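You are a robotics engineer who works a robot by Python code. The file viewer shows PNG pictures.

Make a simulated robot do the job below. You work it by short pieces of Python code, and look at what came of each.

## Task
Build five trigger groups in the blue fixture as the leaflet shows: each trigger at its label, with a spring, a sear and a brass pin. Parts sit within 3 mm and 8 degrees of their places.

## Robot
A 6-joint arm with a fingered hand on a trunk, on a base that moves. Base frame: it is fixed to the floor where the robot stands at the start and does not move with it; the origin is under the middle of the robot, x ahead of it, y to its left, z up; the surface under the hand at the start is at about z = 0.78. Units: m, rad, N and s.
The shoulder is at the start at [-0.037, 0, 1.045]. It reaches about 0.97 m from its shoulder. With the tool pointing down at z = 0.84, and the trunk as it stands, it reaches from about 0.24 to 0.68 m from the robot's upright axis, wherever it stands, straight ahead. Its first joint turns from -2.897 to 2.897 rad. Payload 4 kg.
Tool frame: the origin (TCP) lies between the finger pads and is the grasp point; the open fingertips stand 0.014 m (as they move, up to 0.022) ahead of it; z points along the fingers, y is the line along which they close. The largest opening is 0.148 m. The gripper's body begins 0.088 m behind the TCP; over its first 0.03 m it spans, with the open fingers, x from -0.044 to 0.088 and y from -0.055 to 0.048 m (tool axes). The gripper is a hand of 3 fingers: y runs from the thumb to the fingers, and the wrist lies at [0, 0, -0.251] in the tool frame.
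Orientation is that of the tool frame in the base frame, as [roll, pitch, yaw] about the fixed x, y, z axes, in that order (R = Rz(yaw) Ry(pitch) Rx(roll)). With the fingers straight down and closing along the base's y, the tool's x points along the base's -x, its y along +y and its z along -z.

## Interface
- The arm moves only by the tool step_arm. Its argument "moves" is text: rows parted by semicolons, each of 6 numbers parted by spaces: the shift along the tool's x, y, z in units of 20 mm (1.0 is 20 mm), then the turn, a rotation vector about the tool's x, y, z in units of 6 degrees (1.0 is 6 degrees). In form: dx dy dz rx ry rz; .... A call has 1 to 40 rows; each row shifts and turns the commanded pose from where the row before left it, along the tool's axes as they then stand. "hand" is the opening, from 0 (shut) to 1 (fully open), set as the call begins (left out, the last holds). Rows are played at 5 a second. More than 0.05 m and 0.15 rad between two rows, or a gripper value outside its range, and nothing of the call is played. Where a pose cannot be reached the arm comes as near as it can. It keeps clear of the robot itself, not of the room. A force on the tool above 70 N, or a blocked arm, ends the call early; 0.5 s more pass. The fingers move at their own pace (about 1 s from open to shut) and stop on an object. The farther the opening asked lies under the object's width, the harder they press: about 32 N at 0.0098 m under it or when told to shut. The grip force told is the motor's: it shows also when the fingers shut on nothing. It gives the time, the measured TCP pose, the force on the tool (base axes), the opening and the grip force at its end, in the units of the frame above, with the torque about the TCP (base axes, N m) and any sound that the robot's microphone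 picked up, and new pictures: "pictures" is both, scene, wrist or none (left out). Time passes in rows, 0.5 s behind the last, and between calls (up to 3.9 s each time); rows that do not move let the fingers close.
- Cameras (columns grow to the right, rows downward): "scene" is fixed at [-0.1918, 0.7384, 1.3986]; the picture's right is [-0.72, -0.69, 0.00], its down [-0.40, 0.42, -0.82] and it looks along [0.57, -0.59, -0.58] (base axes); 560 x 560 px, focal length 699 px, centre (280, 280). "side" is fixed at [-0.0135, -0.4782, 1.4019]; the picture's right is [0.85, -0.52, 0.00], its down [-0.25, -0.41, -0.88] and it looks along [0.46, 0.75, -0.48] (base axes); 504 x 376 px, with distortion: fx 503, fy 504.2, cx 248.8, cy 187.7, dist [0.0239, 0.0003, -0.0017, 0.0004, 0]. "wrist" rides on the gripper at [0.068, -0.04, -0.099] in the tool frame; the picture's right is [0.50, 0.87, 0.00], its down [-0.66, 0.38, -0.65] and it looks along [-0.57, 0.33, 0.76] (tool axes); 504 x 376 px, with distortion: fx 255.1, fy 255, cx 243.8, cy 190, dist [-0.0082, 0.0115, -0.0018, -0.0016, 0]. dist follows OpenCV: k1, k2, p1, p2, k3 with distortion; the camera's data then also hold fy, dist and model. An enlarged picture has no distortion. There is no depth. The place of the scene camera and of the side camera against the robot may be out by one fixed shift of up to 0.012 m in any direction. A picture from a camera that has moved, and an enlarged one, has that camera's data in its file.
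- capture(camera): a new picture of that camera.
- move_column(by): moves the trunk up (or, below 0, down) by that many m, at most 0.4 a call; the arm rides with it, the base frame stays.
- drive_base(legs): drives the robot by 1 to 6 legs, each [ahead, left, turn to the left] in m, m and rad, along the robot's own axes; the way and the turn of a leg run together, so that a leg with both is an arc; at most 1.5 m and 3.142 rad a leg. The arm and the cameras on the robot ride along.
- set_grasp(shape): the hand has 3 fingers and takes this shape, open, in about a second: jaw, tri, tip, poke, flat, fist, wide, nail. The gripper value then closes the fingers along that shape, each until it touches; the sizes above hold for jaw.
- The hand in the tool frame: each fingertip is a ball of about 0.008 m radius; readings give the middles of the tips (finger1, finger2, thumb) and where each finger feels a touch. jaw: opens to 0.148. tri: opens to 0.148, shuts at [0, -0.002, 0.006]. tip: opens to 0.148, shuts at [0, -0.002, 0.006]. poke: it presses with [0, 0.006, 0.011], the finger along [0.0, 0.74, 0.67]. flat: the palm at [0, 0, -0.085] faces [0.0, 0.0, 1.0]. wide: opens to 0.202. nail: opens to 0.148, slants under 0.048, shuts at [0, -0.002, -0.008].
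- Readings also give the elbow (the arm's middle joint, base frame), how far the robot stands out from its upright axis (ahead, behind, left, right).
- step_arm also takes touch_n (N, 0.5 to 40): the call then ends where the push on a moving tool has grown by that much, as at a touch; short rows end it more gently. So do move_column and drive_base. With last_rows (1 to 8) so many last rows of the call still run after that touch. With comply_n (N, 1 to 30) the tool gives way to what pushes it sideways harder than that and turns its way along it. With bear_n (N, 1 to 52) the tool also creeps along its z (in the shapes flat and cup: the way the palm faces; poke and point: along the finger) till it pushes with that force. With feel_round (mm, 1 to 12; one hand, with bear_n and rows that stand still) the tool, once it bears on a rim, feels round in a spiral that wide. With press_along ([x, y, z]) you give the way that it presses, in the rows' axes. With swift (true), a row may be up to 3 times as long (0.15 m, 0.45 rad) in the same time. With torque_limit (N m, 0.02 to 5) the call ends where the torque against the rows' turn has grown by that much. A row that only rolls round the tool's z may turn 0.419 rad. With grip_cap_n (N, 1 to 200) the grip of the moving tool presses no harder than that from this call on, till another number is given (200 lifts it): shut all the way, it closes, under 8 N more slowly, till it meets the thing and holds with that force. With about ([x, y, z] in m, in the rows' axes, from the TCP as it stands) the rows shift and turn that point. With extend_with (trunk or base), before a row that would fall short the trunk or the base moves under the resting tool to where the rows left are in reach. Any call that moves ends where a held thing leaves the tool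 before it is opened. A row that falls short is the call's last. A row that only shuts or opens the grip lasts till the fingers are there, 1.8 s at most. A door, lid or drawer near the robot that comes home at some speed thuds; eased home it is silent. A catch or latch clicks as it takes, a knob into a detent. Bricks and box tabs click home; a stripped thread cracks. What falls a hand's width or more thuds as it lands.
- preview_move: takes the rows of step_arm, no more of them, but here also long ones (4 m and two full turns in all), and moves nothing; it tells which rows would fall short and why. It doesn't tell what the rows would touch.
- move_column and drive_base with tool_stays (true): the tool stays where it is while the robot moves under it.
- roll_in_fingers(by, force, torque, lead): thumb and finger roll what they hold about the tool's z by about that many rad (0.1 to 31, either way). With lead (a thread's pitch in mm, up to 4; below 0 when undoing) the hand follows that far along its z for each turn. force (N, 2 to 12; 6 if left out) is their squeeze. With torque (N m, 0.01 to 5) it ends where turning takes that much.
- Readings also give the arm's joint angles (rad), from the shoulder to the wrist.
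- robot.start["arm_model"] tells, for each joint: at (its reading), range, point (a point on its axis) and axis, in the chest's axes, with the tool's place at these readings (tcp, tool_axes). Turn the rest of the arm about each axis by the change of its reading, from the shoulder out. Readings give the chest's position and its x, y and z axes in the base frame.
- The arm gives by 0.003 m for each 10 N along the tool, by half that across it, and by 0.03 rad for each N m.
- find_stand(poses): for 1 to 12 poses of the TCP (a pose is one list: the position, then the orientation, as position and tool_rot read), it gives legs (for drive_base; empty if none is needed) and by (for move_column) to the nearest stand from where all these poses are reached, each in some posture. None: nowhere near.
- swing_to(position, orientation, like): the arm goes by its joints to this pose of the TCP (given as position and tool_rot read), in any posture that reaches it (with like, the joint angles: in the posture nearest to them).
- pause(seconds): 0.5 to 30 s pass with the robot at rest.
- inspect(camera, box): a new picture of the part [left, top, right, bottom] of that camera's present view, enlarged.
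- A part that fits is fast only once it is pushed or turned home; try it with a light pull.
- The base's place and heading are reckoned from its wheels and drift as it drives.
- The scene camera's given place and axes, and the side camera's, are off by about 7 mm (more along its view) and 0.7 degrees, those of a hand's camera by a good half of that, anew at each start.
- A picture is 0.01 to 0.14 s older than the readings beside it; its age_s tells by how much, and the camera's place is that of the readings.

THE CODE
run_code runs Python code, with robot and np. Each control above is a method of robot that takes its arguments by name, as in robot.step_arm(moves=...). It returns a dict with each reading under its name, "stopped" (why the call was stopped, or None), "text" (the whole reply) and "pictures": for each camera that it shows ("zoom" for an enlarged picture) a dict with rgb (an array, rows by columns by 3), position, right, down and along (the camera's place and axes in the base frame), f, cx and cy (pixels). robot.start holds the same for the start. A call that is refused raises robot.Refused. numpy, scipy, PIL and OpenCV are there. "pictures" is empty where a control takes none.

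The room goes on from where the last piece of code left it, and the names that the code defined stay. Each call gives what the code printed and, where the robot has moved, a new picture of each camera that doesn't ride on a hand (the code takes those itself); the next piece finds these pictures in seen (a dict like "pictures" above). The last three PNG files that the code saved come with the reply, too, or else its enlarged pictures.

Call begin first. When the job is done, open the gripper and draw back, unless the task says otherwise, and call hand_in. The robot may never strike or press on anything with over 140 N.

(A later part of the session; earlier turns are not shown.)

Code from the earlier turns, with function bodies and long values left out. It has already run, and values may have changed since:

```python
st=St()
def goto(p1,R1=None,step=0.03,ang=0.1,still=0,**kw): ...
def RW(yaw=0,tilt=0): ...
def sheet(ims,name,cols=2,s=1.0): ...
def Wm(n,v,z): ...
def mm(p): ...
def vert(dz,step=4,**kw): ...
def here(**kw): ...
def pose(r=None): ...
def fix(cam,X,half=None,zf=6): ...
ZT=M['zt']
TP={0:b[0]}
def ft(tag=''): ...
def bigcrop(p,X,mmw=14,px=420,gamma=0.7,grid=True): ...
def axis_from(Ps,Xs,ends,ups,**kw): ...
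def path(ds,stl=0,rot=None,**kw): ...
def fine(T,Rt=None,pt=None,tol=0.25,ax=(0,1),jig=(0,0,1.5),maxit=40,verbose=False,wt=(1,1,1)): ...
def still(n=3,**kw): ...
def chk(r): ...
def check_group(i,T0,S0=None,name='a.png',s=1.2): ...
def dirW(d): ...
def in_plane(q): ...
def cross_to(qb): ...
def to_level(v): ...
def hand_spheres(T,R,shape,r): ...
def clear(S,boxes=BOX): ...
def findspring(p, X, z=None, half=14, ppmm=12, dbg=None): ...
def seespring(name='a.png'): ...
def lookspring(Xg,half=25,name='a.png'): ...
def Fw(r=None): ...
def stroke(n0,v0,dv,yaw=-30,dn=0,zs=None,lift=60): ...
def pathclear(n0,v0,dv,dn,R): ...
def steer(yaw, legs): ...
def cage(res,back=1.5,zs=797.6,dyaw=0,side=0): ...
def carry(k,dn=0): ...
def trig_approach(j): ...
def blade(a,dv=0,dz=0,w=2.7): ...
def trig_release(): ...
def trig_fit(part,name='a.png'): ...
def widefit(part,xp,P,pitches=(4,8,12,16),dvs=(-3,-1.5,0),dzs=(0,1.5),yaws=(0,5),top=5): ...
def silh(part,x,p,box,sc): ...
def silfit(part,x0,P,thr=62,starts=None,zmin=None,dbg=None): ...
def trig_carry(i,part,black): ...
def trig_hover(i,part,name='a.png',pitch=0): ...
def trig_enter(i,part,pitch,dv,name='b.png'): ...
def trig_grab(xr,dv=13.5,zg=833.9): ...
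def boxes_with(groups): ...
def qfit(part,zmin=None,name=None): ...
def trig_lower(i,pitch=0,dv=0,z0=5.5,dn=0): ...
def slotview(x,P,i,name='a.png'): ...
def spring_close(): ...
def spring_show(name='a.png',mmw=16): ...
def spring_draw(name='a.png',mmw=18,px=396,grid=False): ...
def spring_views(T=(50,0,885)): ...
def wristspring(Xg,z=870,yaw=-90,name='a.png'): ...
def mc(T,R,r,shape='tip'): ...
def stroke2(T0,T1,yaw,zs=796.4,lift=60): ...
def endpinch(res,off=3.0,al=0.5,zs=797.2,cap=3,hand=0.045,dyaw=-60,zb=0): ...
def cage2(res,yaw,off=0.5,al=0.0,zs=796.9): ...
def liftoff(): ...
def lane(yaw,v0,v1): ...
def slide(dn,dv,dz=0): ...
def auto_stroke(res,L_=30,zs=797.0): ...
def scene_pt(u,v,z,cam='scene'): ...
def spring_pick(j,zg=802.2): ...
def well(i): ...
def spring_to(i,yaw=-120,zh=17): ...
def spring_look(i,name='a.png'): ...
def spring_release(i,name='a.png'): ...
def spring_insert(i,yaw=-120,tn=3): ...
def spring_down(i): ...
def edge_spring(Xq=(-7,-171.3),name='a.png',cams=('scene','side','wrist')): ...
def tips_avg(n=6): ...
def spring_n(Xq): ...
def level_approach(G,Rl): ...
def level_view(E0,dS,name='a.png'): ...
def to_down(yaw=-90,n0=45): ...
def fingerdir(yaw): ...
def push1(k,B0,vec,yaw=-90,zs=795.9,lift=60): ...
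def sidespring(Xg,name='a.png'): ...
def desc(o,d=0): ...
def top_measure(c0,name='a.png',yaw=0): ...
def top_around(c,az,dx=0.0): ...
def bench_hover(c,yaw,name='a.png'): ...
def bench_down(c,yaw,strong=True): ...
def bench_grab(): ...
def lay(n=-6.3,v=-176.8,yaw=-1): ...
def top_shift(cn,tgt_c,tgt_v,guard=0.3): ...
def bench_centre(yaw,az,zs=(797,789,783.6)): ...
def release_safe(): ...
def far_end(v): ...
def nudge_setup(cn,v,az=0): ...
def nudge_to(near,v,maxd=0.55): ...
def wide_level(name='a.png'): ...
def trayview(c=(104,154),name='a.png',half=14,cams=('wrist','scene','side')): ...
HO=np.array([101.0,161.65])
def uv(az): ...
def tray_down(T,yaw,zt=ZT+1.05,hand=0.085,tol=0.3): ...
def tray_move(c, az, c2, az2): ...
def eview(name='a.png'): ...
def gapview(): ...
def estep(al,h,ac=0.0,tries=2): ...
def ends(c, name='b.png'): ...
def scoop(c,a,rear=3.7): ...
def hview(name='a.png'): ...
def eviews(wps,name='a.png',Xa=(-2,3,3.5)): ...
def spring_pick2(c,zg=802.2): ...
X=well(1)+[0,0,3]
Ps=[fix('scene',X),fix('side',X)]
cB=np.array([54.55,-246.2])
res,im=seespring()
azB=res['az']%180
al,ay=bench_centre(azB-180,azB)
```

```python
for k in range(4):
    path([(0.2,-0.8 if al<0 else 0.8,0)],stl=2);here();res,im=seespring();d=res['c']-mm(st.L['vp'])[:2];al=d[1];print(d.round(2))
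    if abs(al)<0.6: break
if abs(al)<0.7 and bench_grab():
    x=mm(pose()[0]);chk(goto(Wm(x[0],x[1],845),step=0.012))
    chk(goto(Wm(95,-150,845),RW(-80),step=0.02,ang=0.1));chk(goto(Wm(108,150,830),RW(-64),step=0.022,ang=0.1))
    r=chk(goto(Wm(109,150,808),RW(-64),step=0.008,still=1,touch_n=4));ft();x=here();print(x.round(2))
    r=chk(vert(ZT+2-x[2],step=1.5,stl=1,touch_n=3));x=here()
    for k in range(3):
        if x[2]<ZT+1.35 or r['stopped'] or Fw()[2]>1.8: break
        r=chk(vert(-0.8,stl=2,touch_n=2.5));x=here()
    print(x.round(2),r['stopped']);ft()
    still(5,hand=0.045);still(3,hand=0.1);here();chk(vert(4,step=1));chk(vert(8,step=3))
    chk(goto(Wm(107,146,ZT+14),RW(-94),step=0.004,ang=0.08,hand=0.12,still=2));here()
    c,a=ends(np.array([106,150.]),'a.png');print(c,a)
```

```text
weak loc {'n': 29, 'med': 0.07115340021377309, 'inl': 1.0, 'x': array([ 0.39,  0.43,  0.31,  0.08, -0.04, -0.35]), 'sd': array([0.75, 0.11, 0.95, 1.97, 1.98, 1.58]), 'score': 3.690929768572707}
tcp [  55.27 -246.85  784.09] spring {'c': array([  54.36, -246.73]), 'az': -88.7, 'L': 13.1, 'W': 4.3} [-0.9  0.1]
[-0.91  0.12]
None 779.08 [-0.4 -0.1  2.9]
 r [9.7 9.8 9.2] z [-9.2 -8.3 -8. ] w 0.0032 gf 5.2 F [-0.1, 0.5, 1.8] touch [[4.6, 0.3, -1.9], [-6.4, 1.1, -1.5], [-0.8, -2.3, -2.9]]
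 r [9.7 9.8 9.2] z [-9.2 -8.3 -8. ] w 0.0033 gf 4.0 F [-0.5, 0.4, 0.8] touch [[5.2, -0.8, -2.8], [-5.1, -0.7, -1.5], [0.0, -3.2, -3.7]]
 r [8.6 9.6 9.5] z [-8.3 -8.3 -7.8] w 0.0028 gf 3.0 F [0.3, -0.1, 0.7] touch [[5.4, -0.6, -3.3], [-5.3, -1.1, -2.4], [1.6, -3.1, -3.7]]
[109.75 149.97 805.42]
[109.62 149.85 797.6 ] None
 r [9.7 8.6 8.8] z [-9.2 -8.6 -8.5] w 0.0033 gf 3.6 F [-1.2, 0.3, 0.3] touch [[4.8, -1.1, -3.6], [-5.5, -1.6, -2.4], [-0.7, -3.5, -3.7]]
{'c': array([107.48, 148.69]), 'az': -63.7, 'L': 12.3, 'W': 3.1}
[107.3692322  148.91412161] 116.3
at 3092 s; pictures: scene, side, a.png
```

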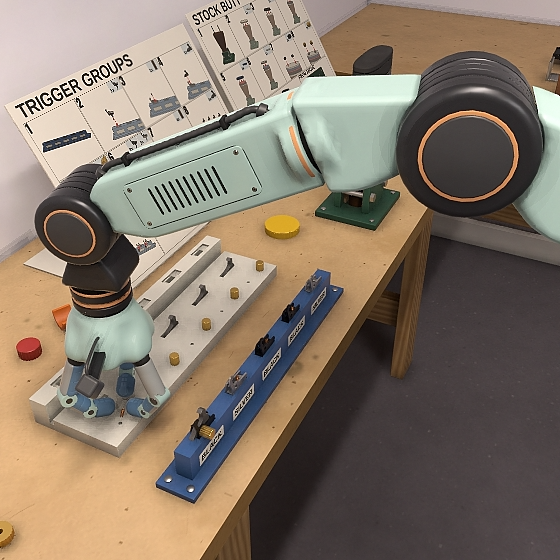

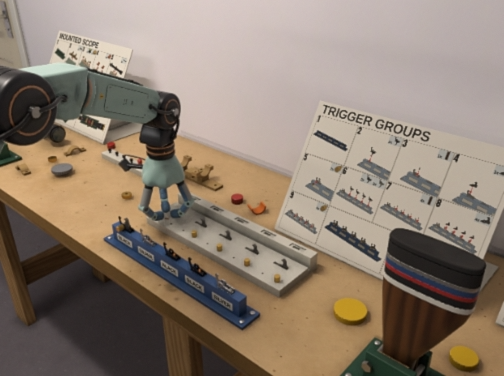

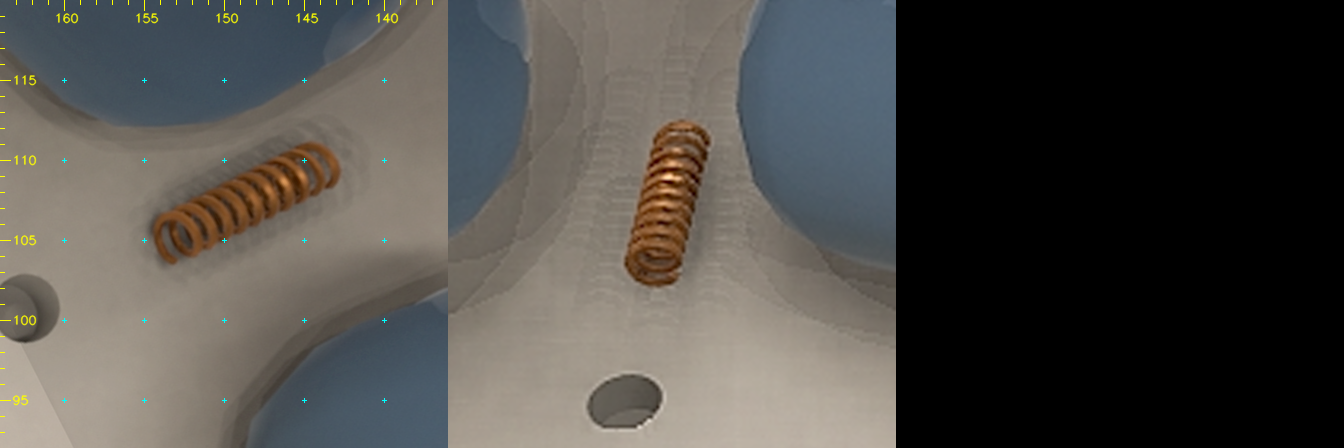

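```python
scoop(c,a,rear=3.4);hview('b.png')
tp=np.array(st.r['fingertips'])*1e3
if np.hypot(tp[:,0],tp[:,1]).mean()<8.6:
    azE=116;uH,wH=uv(azE);chk(vert(2,step=1));T=HO-13.4*uH
    chk(goto(Wm(*T,ZT+4),RW(azE-210),step=0.003,ang=0.05,still=1))
    x=fine((*T,ZT+3.6),RW(azE-210),None,0.3,ax=(0,1,2),wt=(1,1,1),maxit=14);ft();eview('c.png')
    still(6,hand=0.0205);ft();here();eview()
```

```text
fine: not converged
fine 24 err [-0.28 -0.05 -0.47] [ 2.2  3.6 -0.3]
down [0.3  0.1  0.33] [-0.2 -0.1  0. ] None None
 r [7.9 8.  7. ] z [-7.4 -6.8 -7.5] w 0.0001 gf 2.1 F [-0.9, 0.0, 1.1] touch [[2.8, 1.1, -2.9], None, None]
tcp along -22.84 across -0.49 h 1.91
fine 0 err [-0.19  0.12  0.17] [ 2.   3.5 -3.8]
 r [7.9 8.  7. ] z [-7.4 -6.8 -7.5] w 0.0001 gf 1.4 F [0.5, -0.8, -1.3] touch [[3.3, 0.1, -3.0], None, None]
tcp along -13.59 across -0.12 h 3.43
 r [9.5 9.5 9. ] z [-8.6 -7.1 -7.8] w 0.0034 gf 0.1 F [0.3, 0.1, 0.3] touch None
tcp along -13.54 across -0.21 h 3.77
at 3128 s; pictures: scene, side, b.png, c.png, a.png
```

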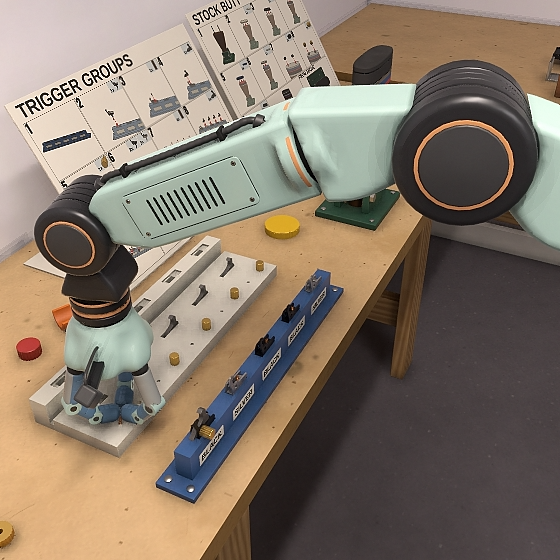

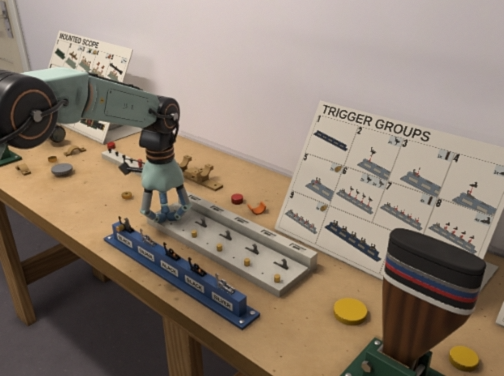

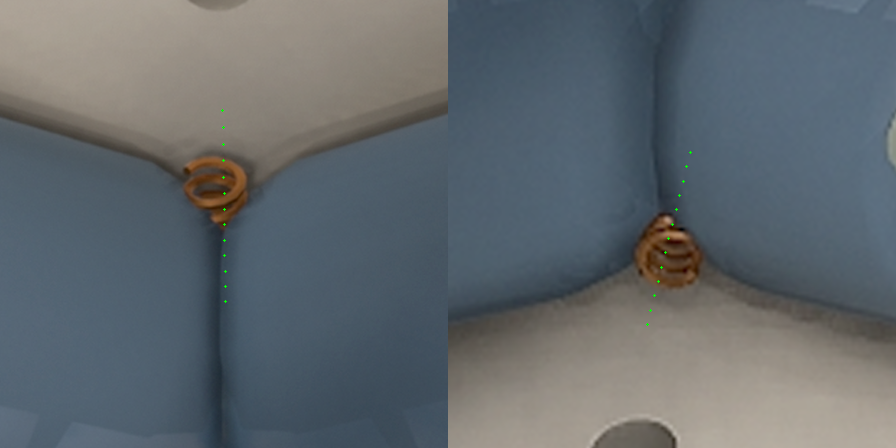

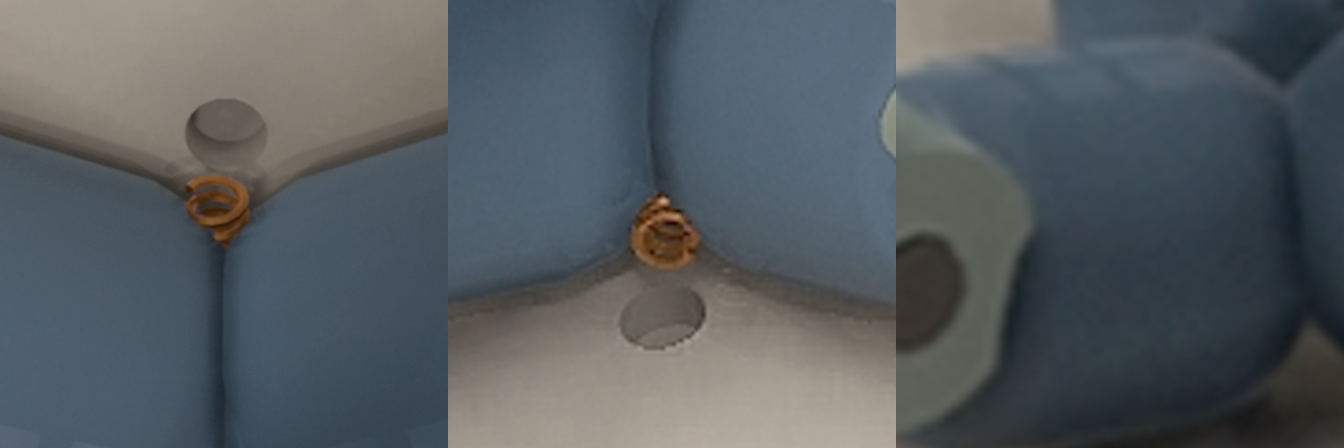

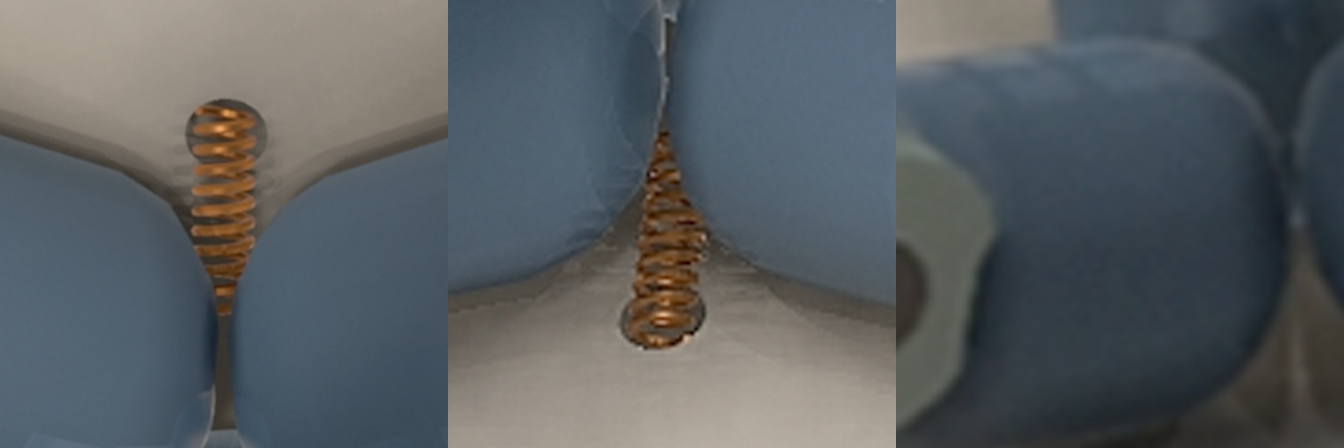

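```python
estep(-12.5,3.7,-0.1);eviews([(-11.5,-0.1,4.7),(-10.5,-0.1,4.7),(-9.5,-0.1,4.7),(-8.5,-0.1,4.7)],Xa=(-3,0,3))
```

```text
tcp along -11.46 across -0.27 h 4.95 None
tcp along -10.46 across -0.26 h 5.91 None
tcp along -8.91 across -0.23 h 4.41 None
tcp along -8.91 across -0.23 h 4.41 None
at 3133 s; pictures: scene, side, a.png
```

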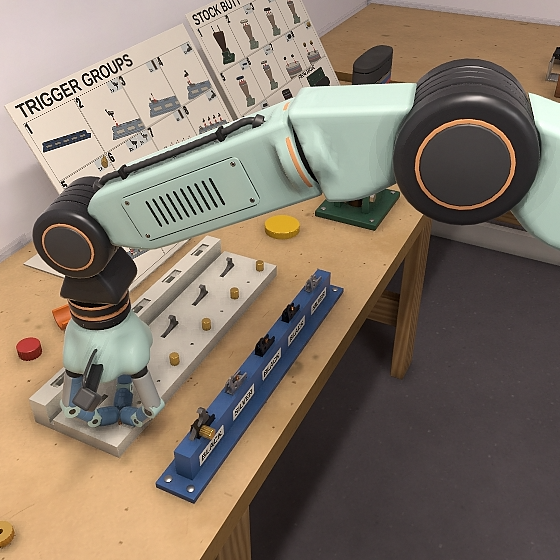

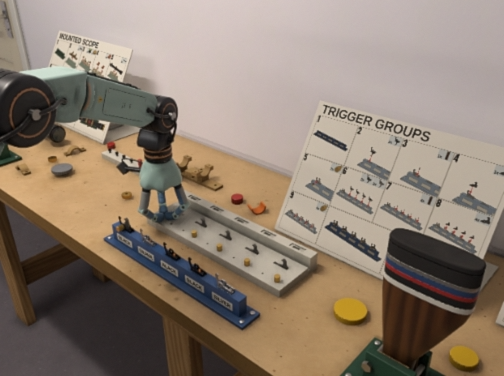

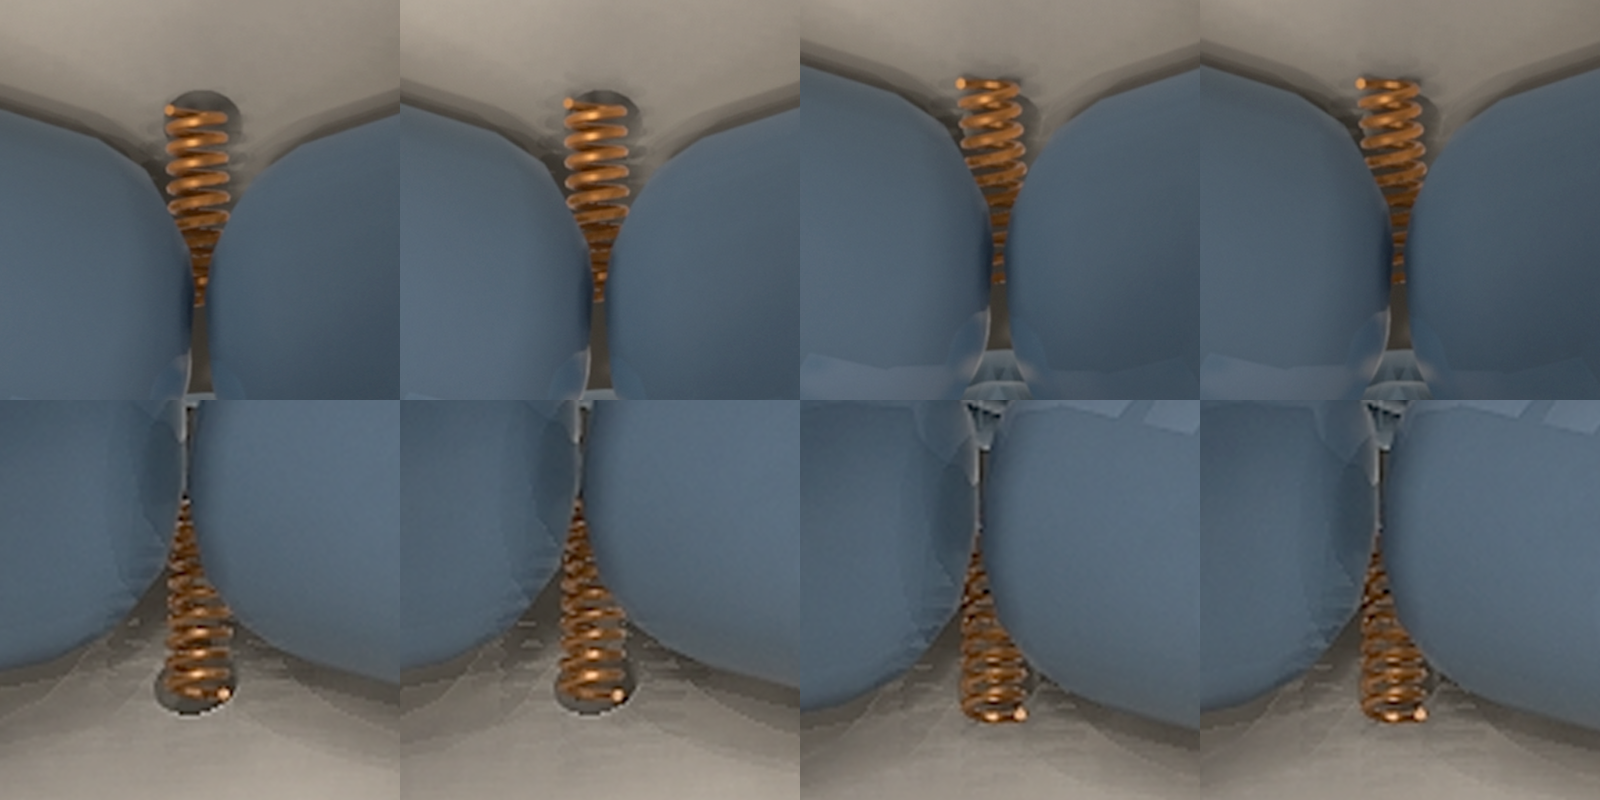

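```python
estep(-11,4.6,0);estep(-14,4.6,0);estep(-17,4.4,0);estep(-19,2.5,0);estep(-19,1.6,0);still(5,hand=0.05,grip_cap_n=4);still(3,hand=0.12);chk(vert(4,step=1));chk(vert(8,step=3,stl=2));here()
c,a=ends(HO-8*uH,'a.png');print(c,a)
```

```text
{'c': array([104.86, 153.14]), 'az': -64.4, 'L': 12.1, 'W': 3.1}
[104.75197856 153.36545813] 115.6
at 3146 s; pictures: scene, side, a.png
```

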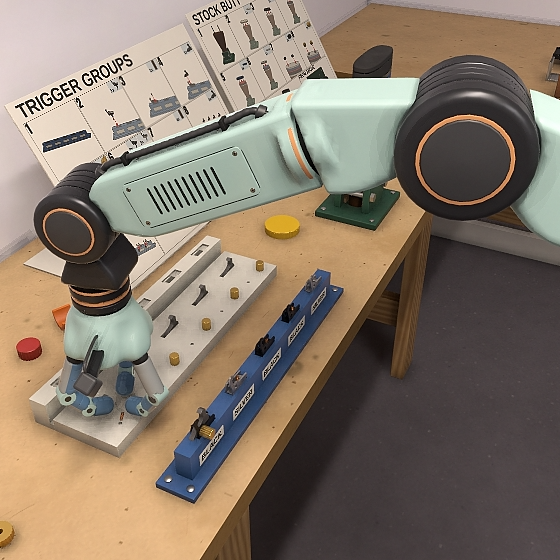

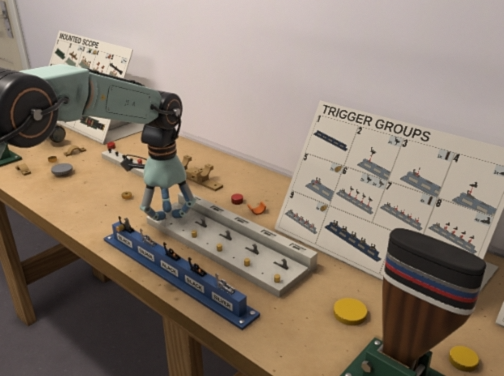

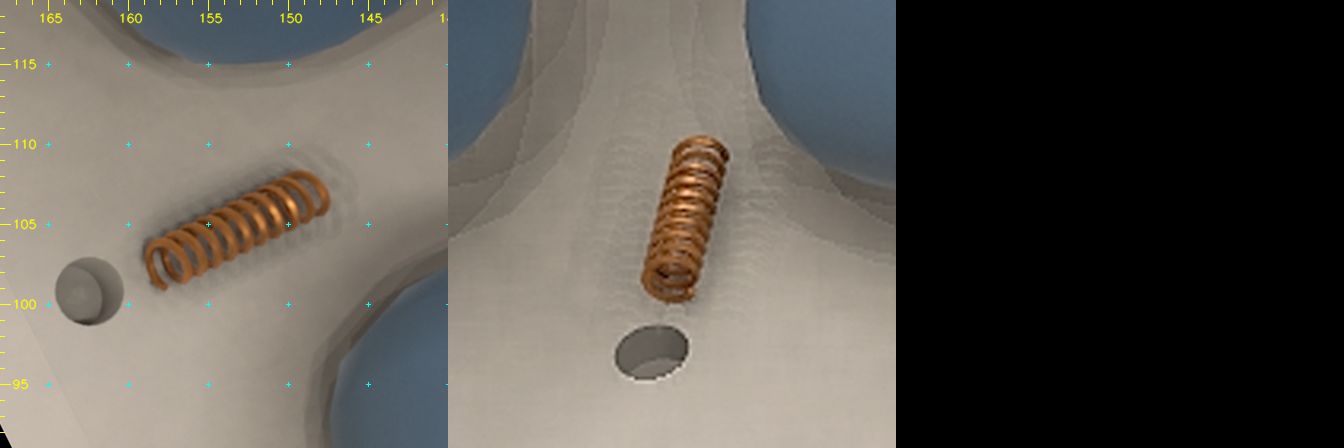

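```python
scoop(c,a,rear=3.5)
tp=np.array(st.r['fingertips'])*1e3
if np.hypot(tp[:,0],tp[:,1]).mean()<8.6:
    chk(vert(2,step=1));T=HO-13.5*uH
    chk(goto(Wm(*T,ZT+4),RW(azE-210),step=0.003,ang=0.05,still=1))
    x=fine((*T,ZT+3.7),RW(azE-210),None,0.27,ax=(0,1,2),wt=(1,1,1),maxit=14);ft();eview('c.png')
    still(6,hand=0.0205);ft();here();eview('b.png')
    if not st.r.get('touch'):
        x=mm(st.L['vp']);a0,c0,h0=(x[:2]-HO)@uH,(x[:2]-HO)@wH,x[2]-ZT
        eviews([(a0,c0,h0),(a0+1,c0,h0+1)],Xa=(-3,0,3))
```

```text
fine 22 err [0.02 0.41 0.07] [ 6.  -3.8  3.3]
down [-0.1  -0.49  0.12] [ 0.2 -0.4 -0.1] None None
 r [8.7 8.3 8.2] z [-8.1 -7.9 -7.8] w 0.0 gf 2.4 F [-0.2, 0.2, 0.2] touch None
fine: not converged
fine 13 err [ 0.38  0.12 -0.74] [-4.8 -0.5 -3.7]
 r [8.7 8.3 8.2] z [-8.1 -7.9 -7.8] w 0.0 gf 1.6 F [0.8, 0.3, 0.6] touch None
tcp along -13.44 across 0.39 h 4.44
 r [ 9.3  9.3 10.2] z [-8.2 -7.7 -8.4] w 0.0024 gf 0.0 F [0.0, 0.4, -0.5] touch None
tcp along -13.46 across 0.39 h 4.36
tcp along -13.46 across 0.39 h 4.36 None
tcp along -12.39 across 0.34 h 5.47 None
at 3188 s; pictures: scene, side, c.png, b.png, a.png
```

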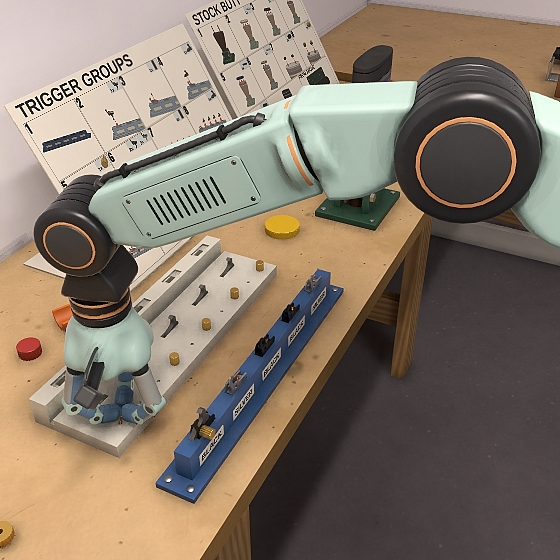

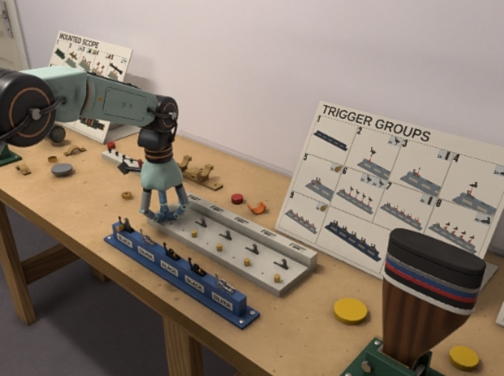

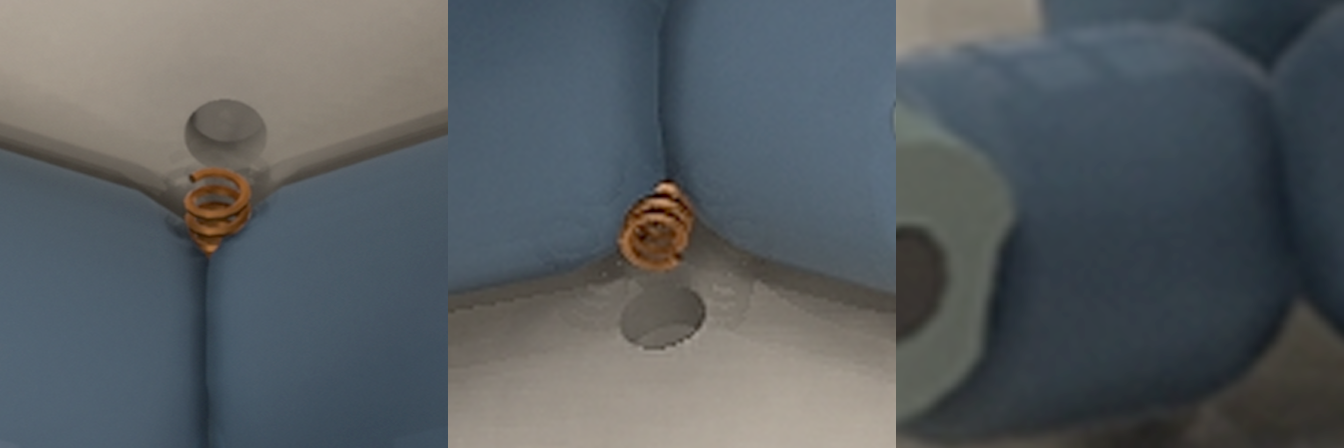

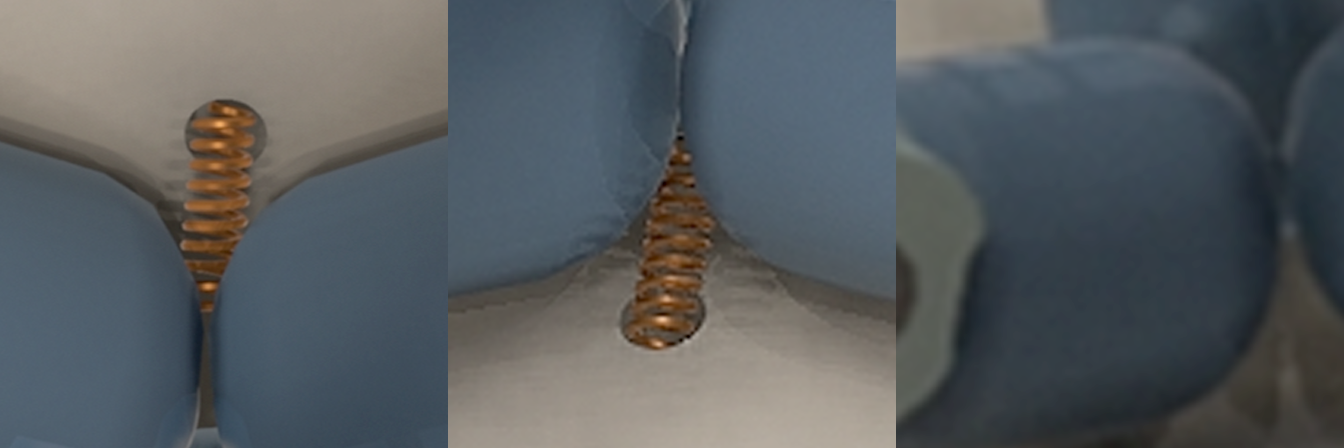

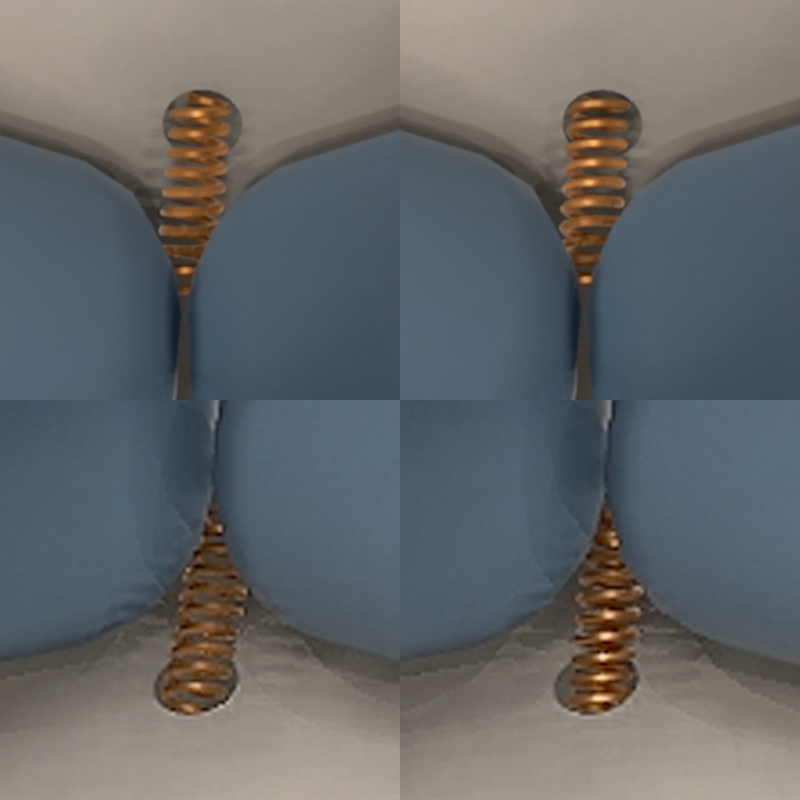

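```python
eviews([(-11.4,0.3,5.45),(-10.4,0.3,5.45)],Xa=(-3,0,3))
```

```text
tcp along -11.28 across 0.40 h 5.52 None
tcp along -10.19 across 0.44 h 4.97 None
at 3190 s; pictures: scene, side, a.png
```

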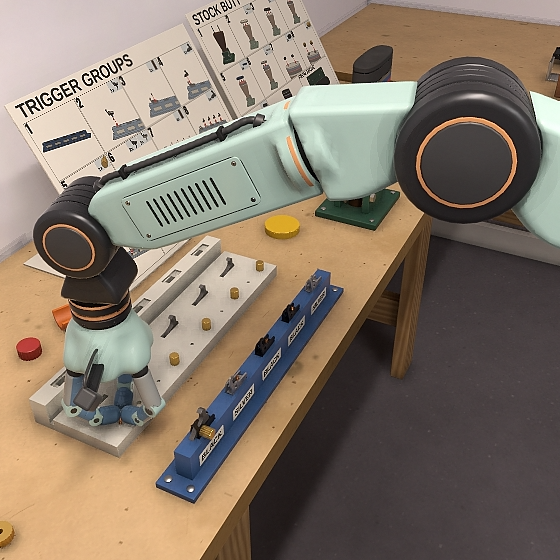

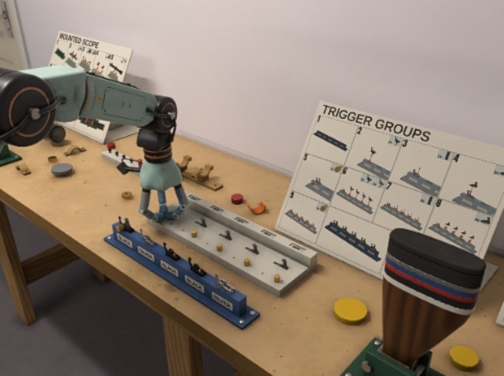

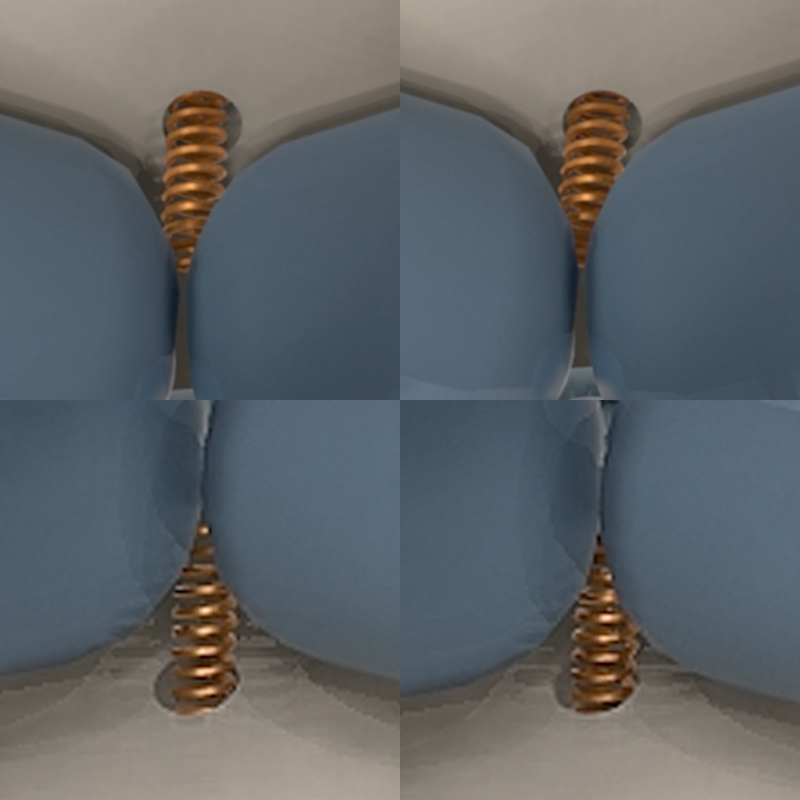

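```python
eviews([(-9.2,0.0,5.0),(-8.2,0.0,5.0),(-7.2,0.0,5.0),(-14,0,5.0)],Xa=(-3,0,3))
```

```text
tcp along -9.69 across 0.50 h 5.01 None
tcp along -8.58 across -0.59 h 5.13 None
tcp along -7.46 across -0.23 h 4.97 None
tcp along -14.56 across -0.19 h 4.92 None
at 3197 s; pictures: scene, side, a.png
```

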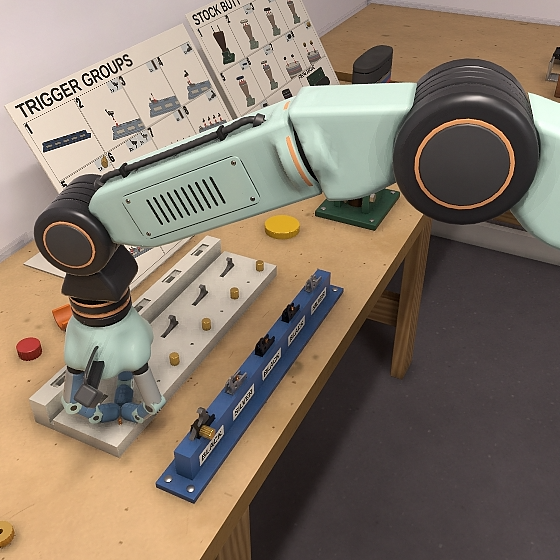

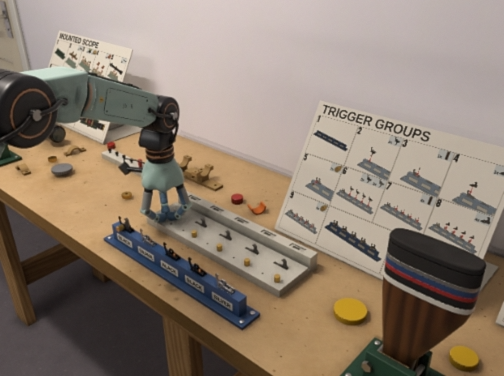

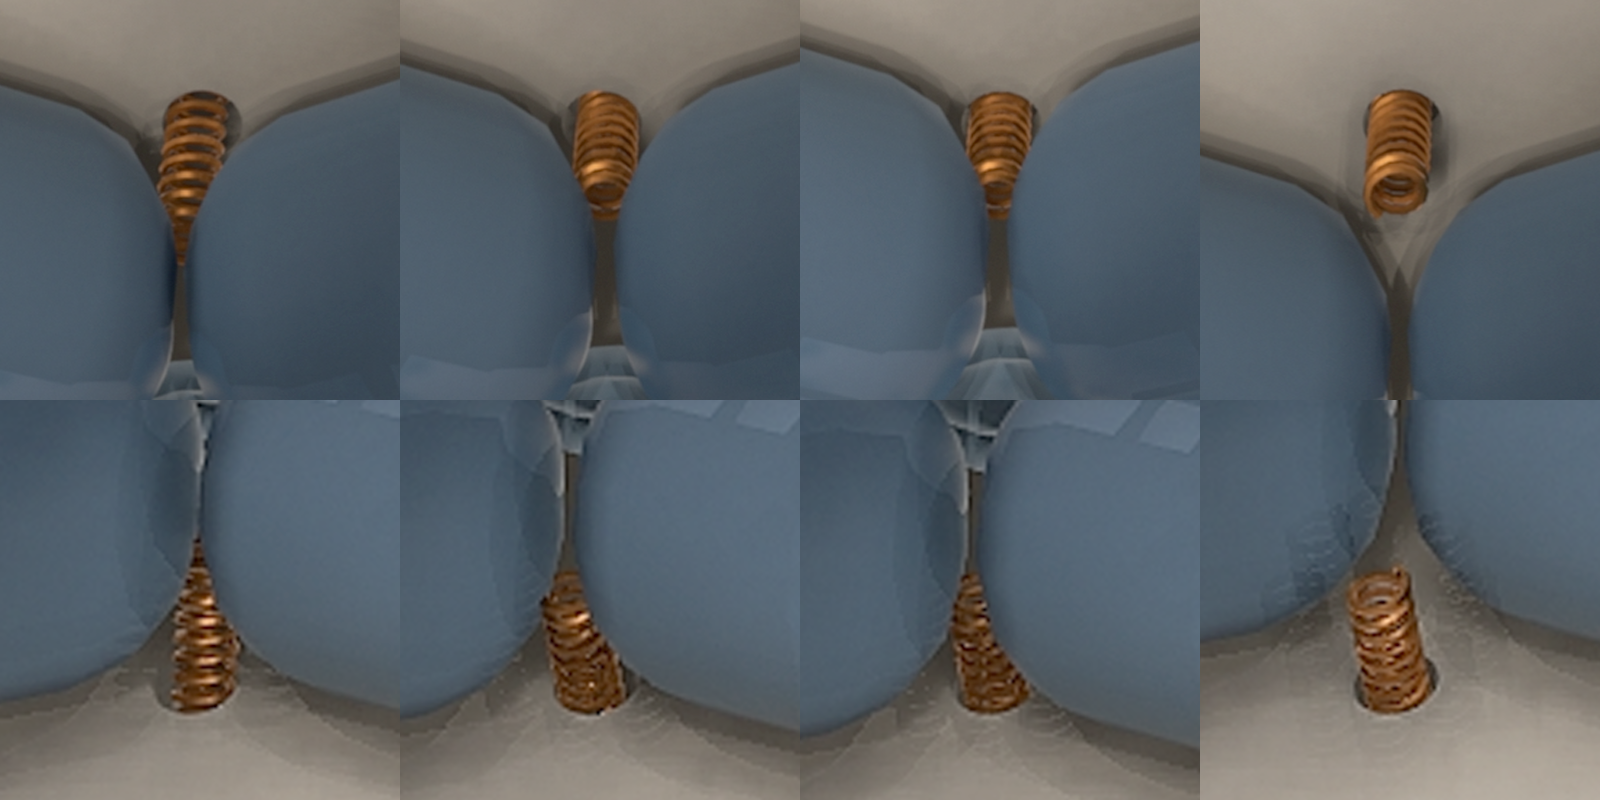

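```python
chk(vert(16,step=2));chk(goto(Wm(90,140,900),RW(-60),step=0.015,ang=0.1))
T4,_=check_group(4,TP[4],name='b.png');print((T4-TP[4]).round(2));TP[4]=T4
chk(goto(Wm(100,150,900),RW(-90),step=0.03,hand=0.07));chk(goto(Wm(100.7,162,835),RW(-90),step=0.012,still=1))
e=spring_pick2((100.7,162.1),802.1)
```

```text
trigger rel [-0.51 -0.31  0.24 -0.41 -0.16 -0.43]
[-0.03  0.01 -0.01 -0.23  0.07 -0.18]
fine 15 err [-0.32 -0.05 -0.36] [-2.6 -3.8 -2.4]
at [0.17 0.03 0.03] None None
at 3231 s; pictures: scene, side, b.png, a.png
```

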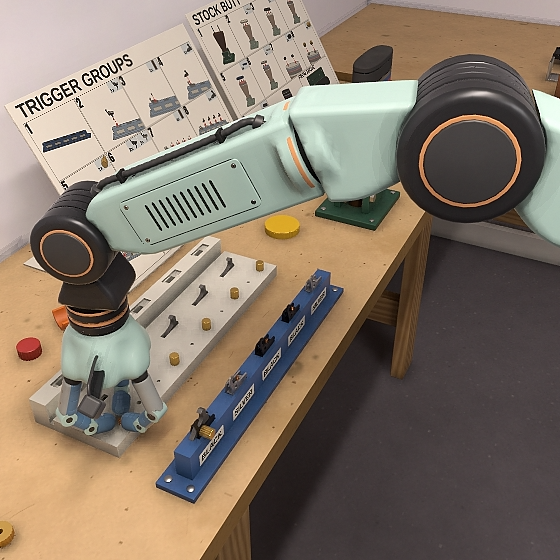

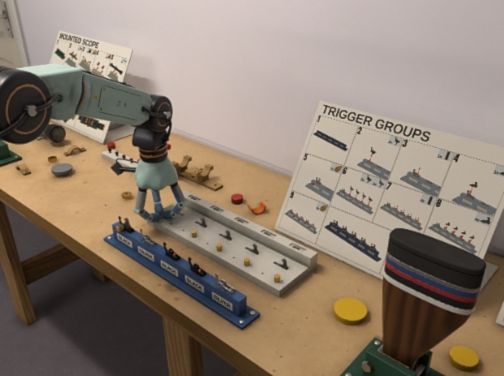

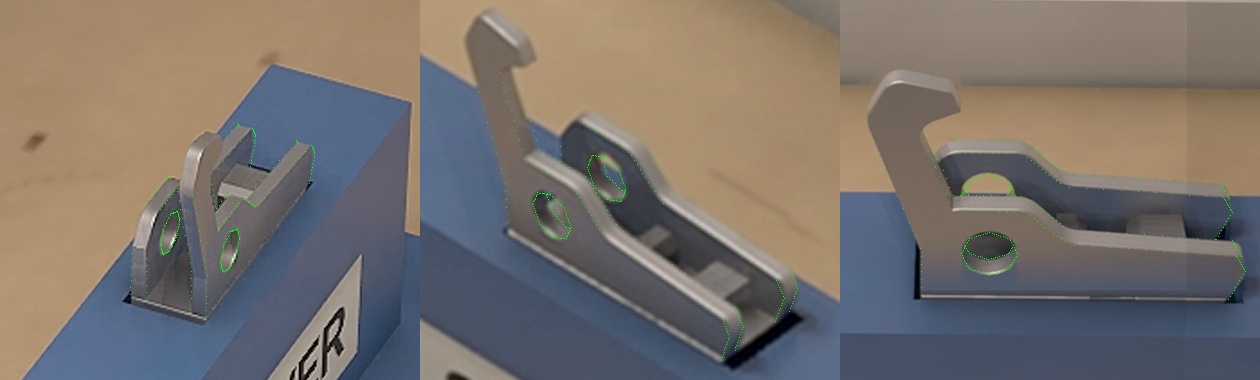

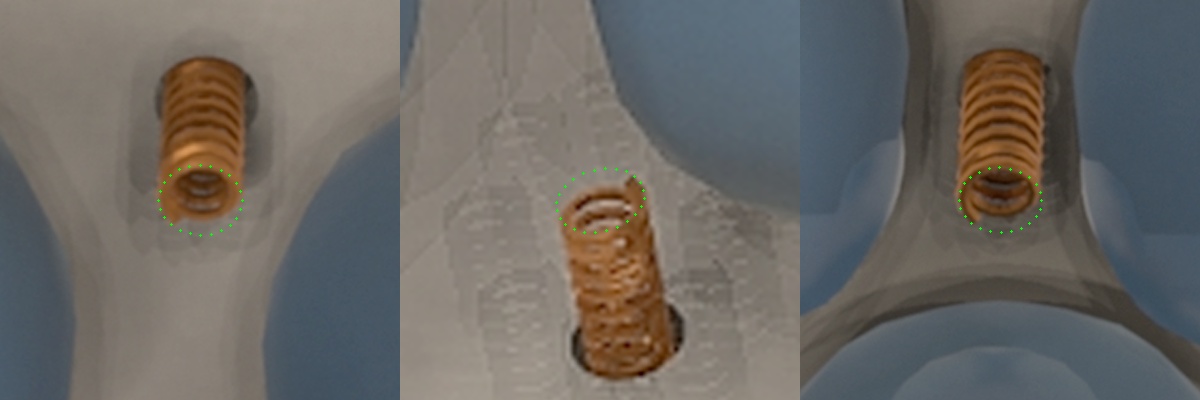

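```python
sb=np.array([0.1,0.1,9.5]);sd=np.array([0,0,1.])
spring_close()
if st.r.get('touch'):
    chk(goto(Wm(100,160,868),step=0.008));chk(goto(Wm(45,-135,872),step=0.014))
    spring_look(4)
```

```text
r [7.3 8.3 5.1] z [-8.6 -9.4 -7.7] w 0.0001 gf 3.2 F [-0.3, 0.6, 1.1] touch [[1.3, 0.8, -2.5], [-1.7, 2.6, -1.1], [-0.2, -0.4, -1.9]]
tips r [7.3 8.3 5.1] z [-8.6 -9.4 -7.7] w 0.0001 gf 3.8 F [-0.6  0.4 -0. ] touch [[2.8, 0.8, -1.8], [-1.8, 2.0, -2.0], [-0.0, -1.5, -1.8]]
[[0.0009, -0.0002, -0.0015], [-0.0022, 0.0004, -0.0017], [-0.0005, -0.0016, -0.0027]]
at 3267 s; pictures: scene, side, a.png
```

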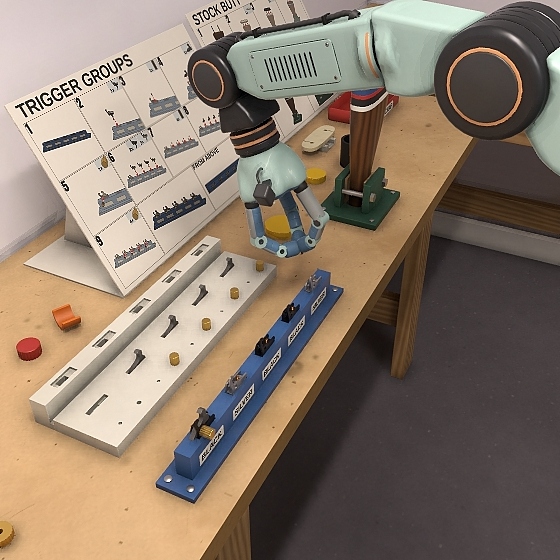

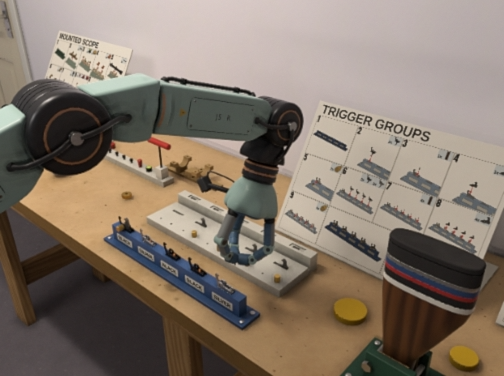

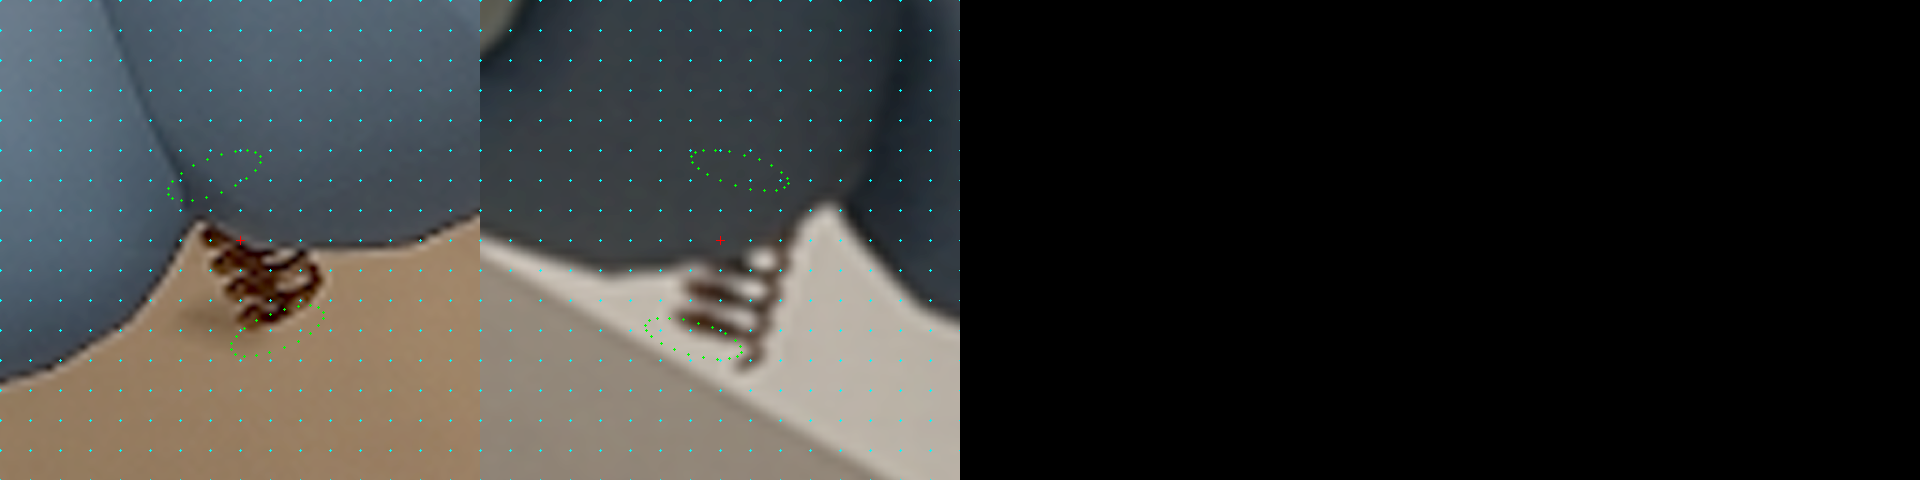

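```python
sb,sd=axis_from(st.allp,st.Xs,[(280,301),(236,339)],[(250,231),(258,254)],mmw=16,px=480)
spring_draw('b.png',16,480)
e=spring_insert(4)
```

```text
end [-0.83  0.22  9.01] dir [-0.023 -0.003  1.   ] deg [-1.3 -0.2] gap 0.13 at z=8.5 [-0.82  0.23  8.5 ]
fine 8 err [-0.17 -0.04 -0.27] 
[ 0.3  -0.05  4.65] tcp 17.96 [ 0.7 -0.4  0.5] None [[0.0018, -0.0003, -0.0011], [-0.0021, 0.0013, -0.002], [0.0, -0.0019, -0.0017]]
[ 0.27 -0.06  3.66] tcp 16.97 [0.7 1.2 0.1] None [[0.0023, -0.0002, -0.0017], [-0.0019, 0.0018, -0.0009], [0.0006, -0.0018, -0.0019]]
[ 0.27 -0.08  2.61] tcp 15.92 [-0.9 -0.8  0.7] None [[0.002, -0.0004, -0.0015], [-0.0026, 0.0022, -0.0018], [0.0018, -0.0016, -0.0024]]
[ 0.28 -0.12  1.63] tcp 14.94 [ 0.5  0.2 -0.2] None [[0.0022, 0.0, -0.0011], [-0.0027, 0.0019, -0.0024], [0.0012, -0.0024, -0.0017]]
[ 0.27 -0.13  0.61] tcp 13.93 [-1.3 -0.1  0.3] None [[0.0031, -0.0002, -0.0006], [-0.0016, 0.0025, -0.0011], [0.0011, -0.0023, -0.0019]]
[ 0.26 -0.15 -0.43] tcp 12.89 [ 0.3 -0.2 -0.2] None [[0.0018, -0.0004, -0.0011], [-0.0019, 0.0023, -0.0021], [0.0016, -0.0026, -0.0016]]
[ 0.99  0.47 -1.31] tcp 12.01 [ 1.1  0.2 -0.3] None [[0.0018, -0.0003, -0.0014], [-0.0018, 0.0021, -0.0021], [0.0013, -0.0021, -0.0013]]
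[ 1.1   0.39 -2.5 ] tcp 10.81 [ 0.1 -0.3  0.4] None [[0.0027, -0.0006, -0.0008], [-0.0019, 0.0014, -0.0021], [0.0007, -0.0021, -0.0019]]
at 3288 s; pictures: scene, side, b.png
```

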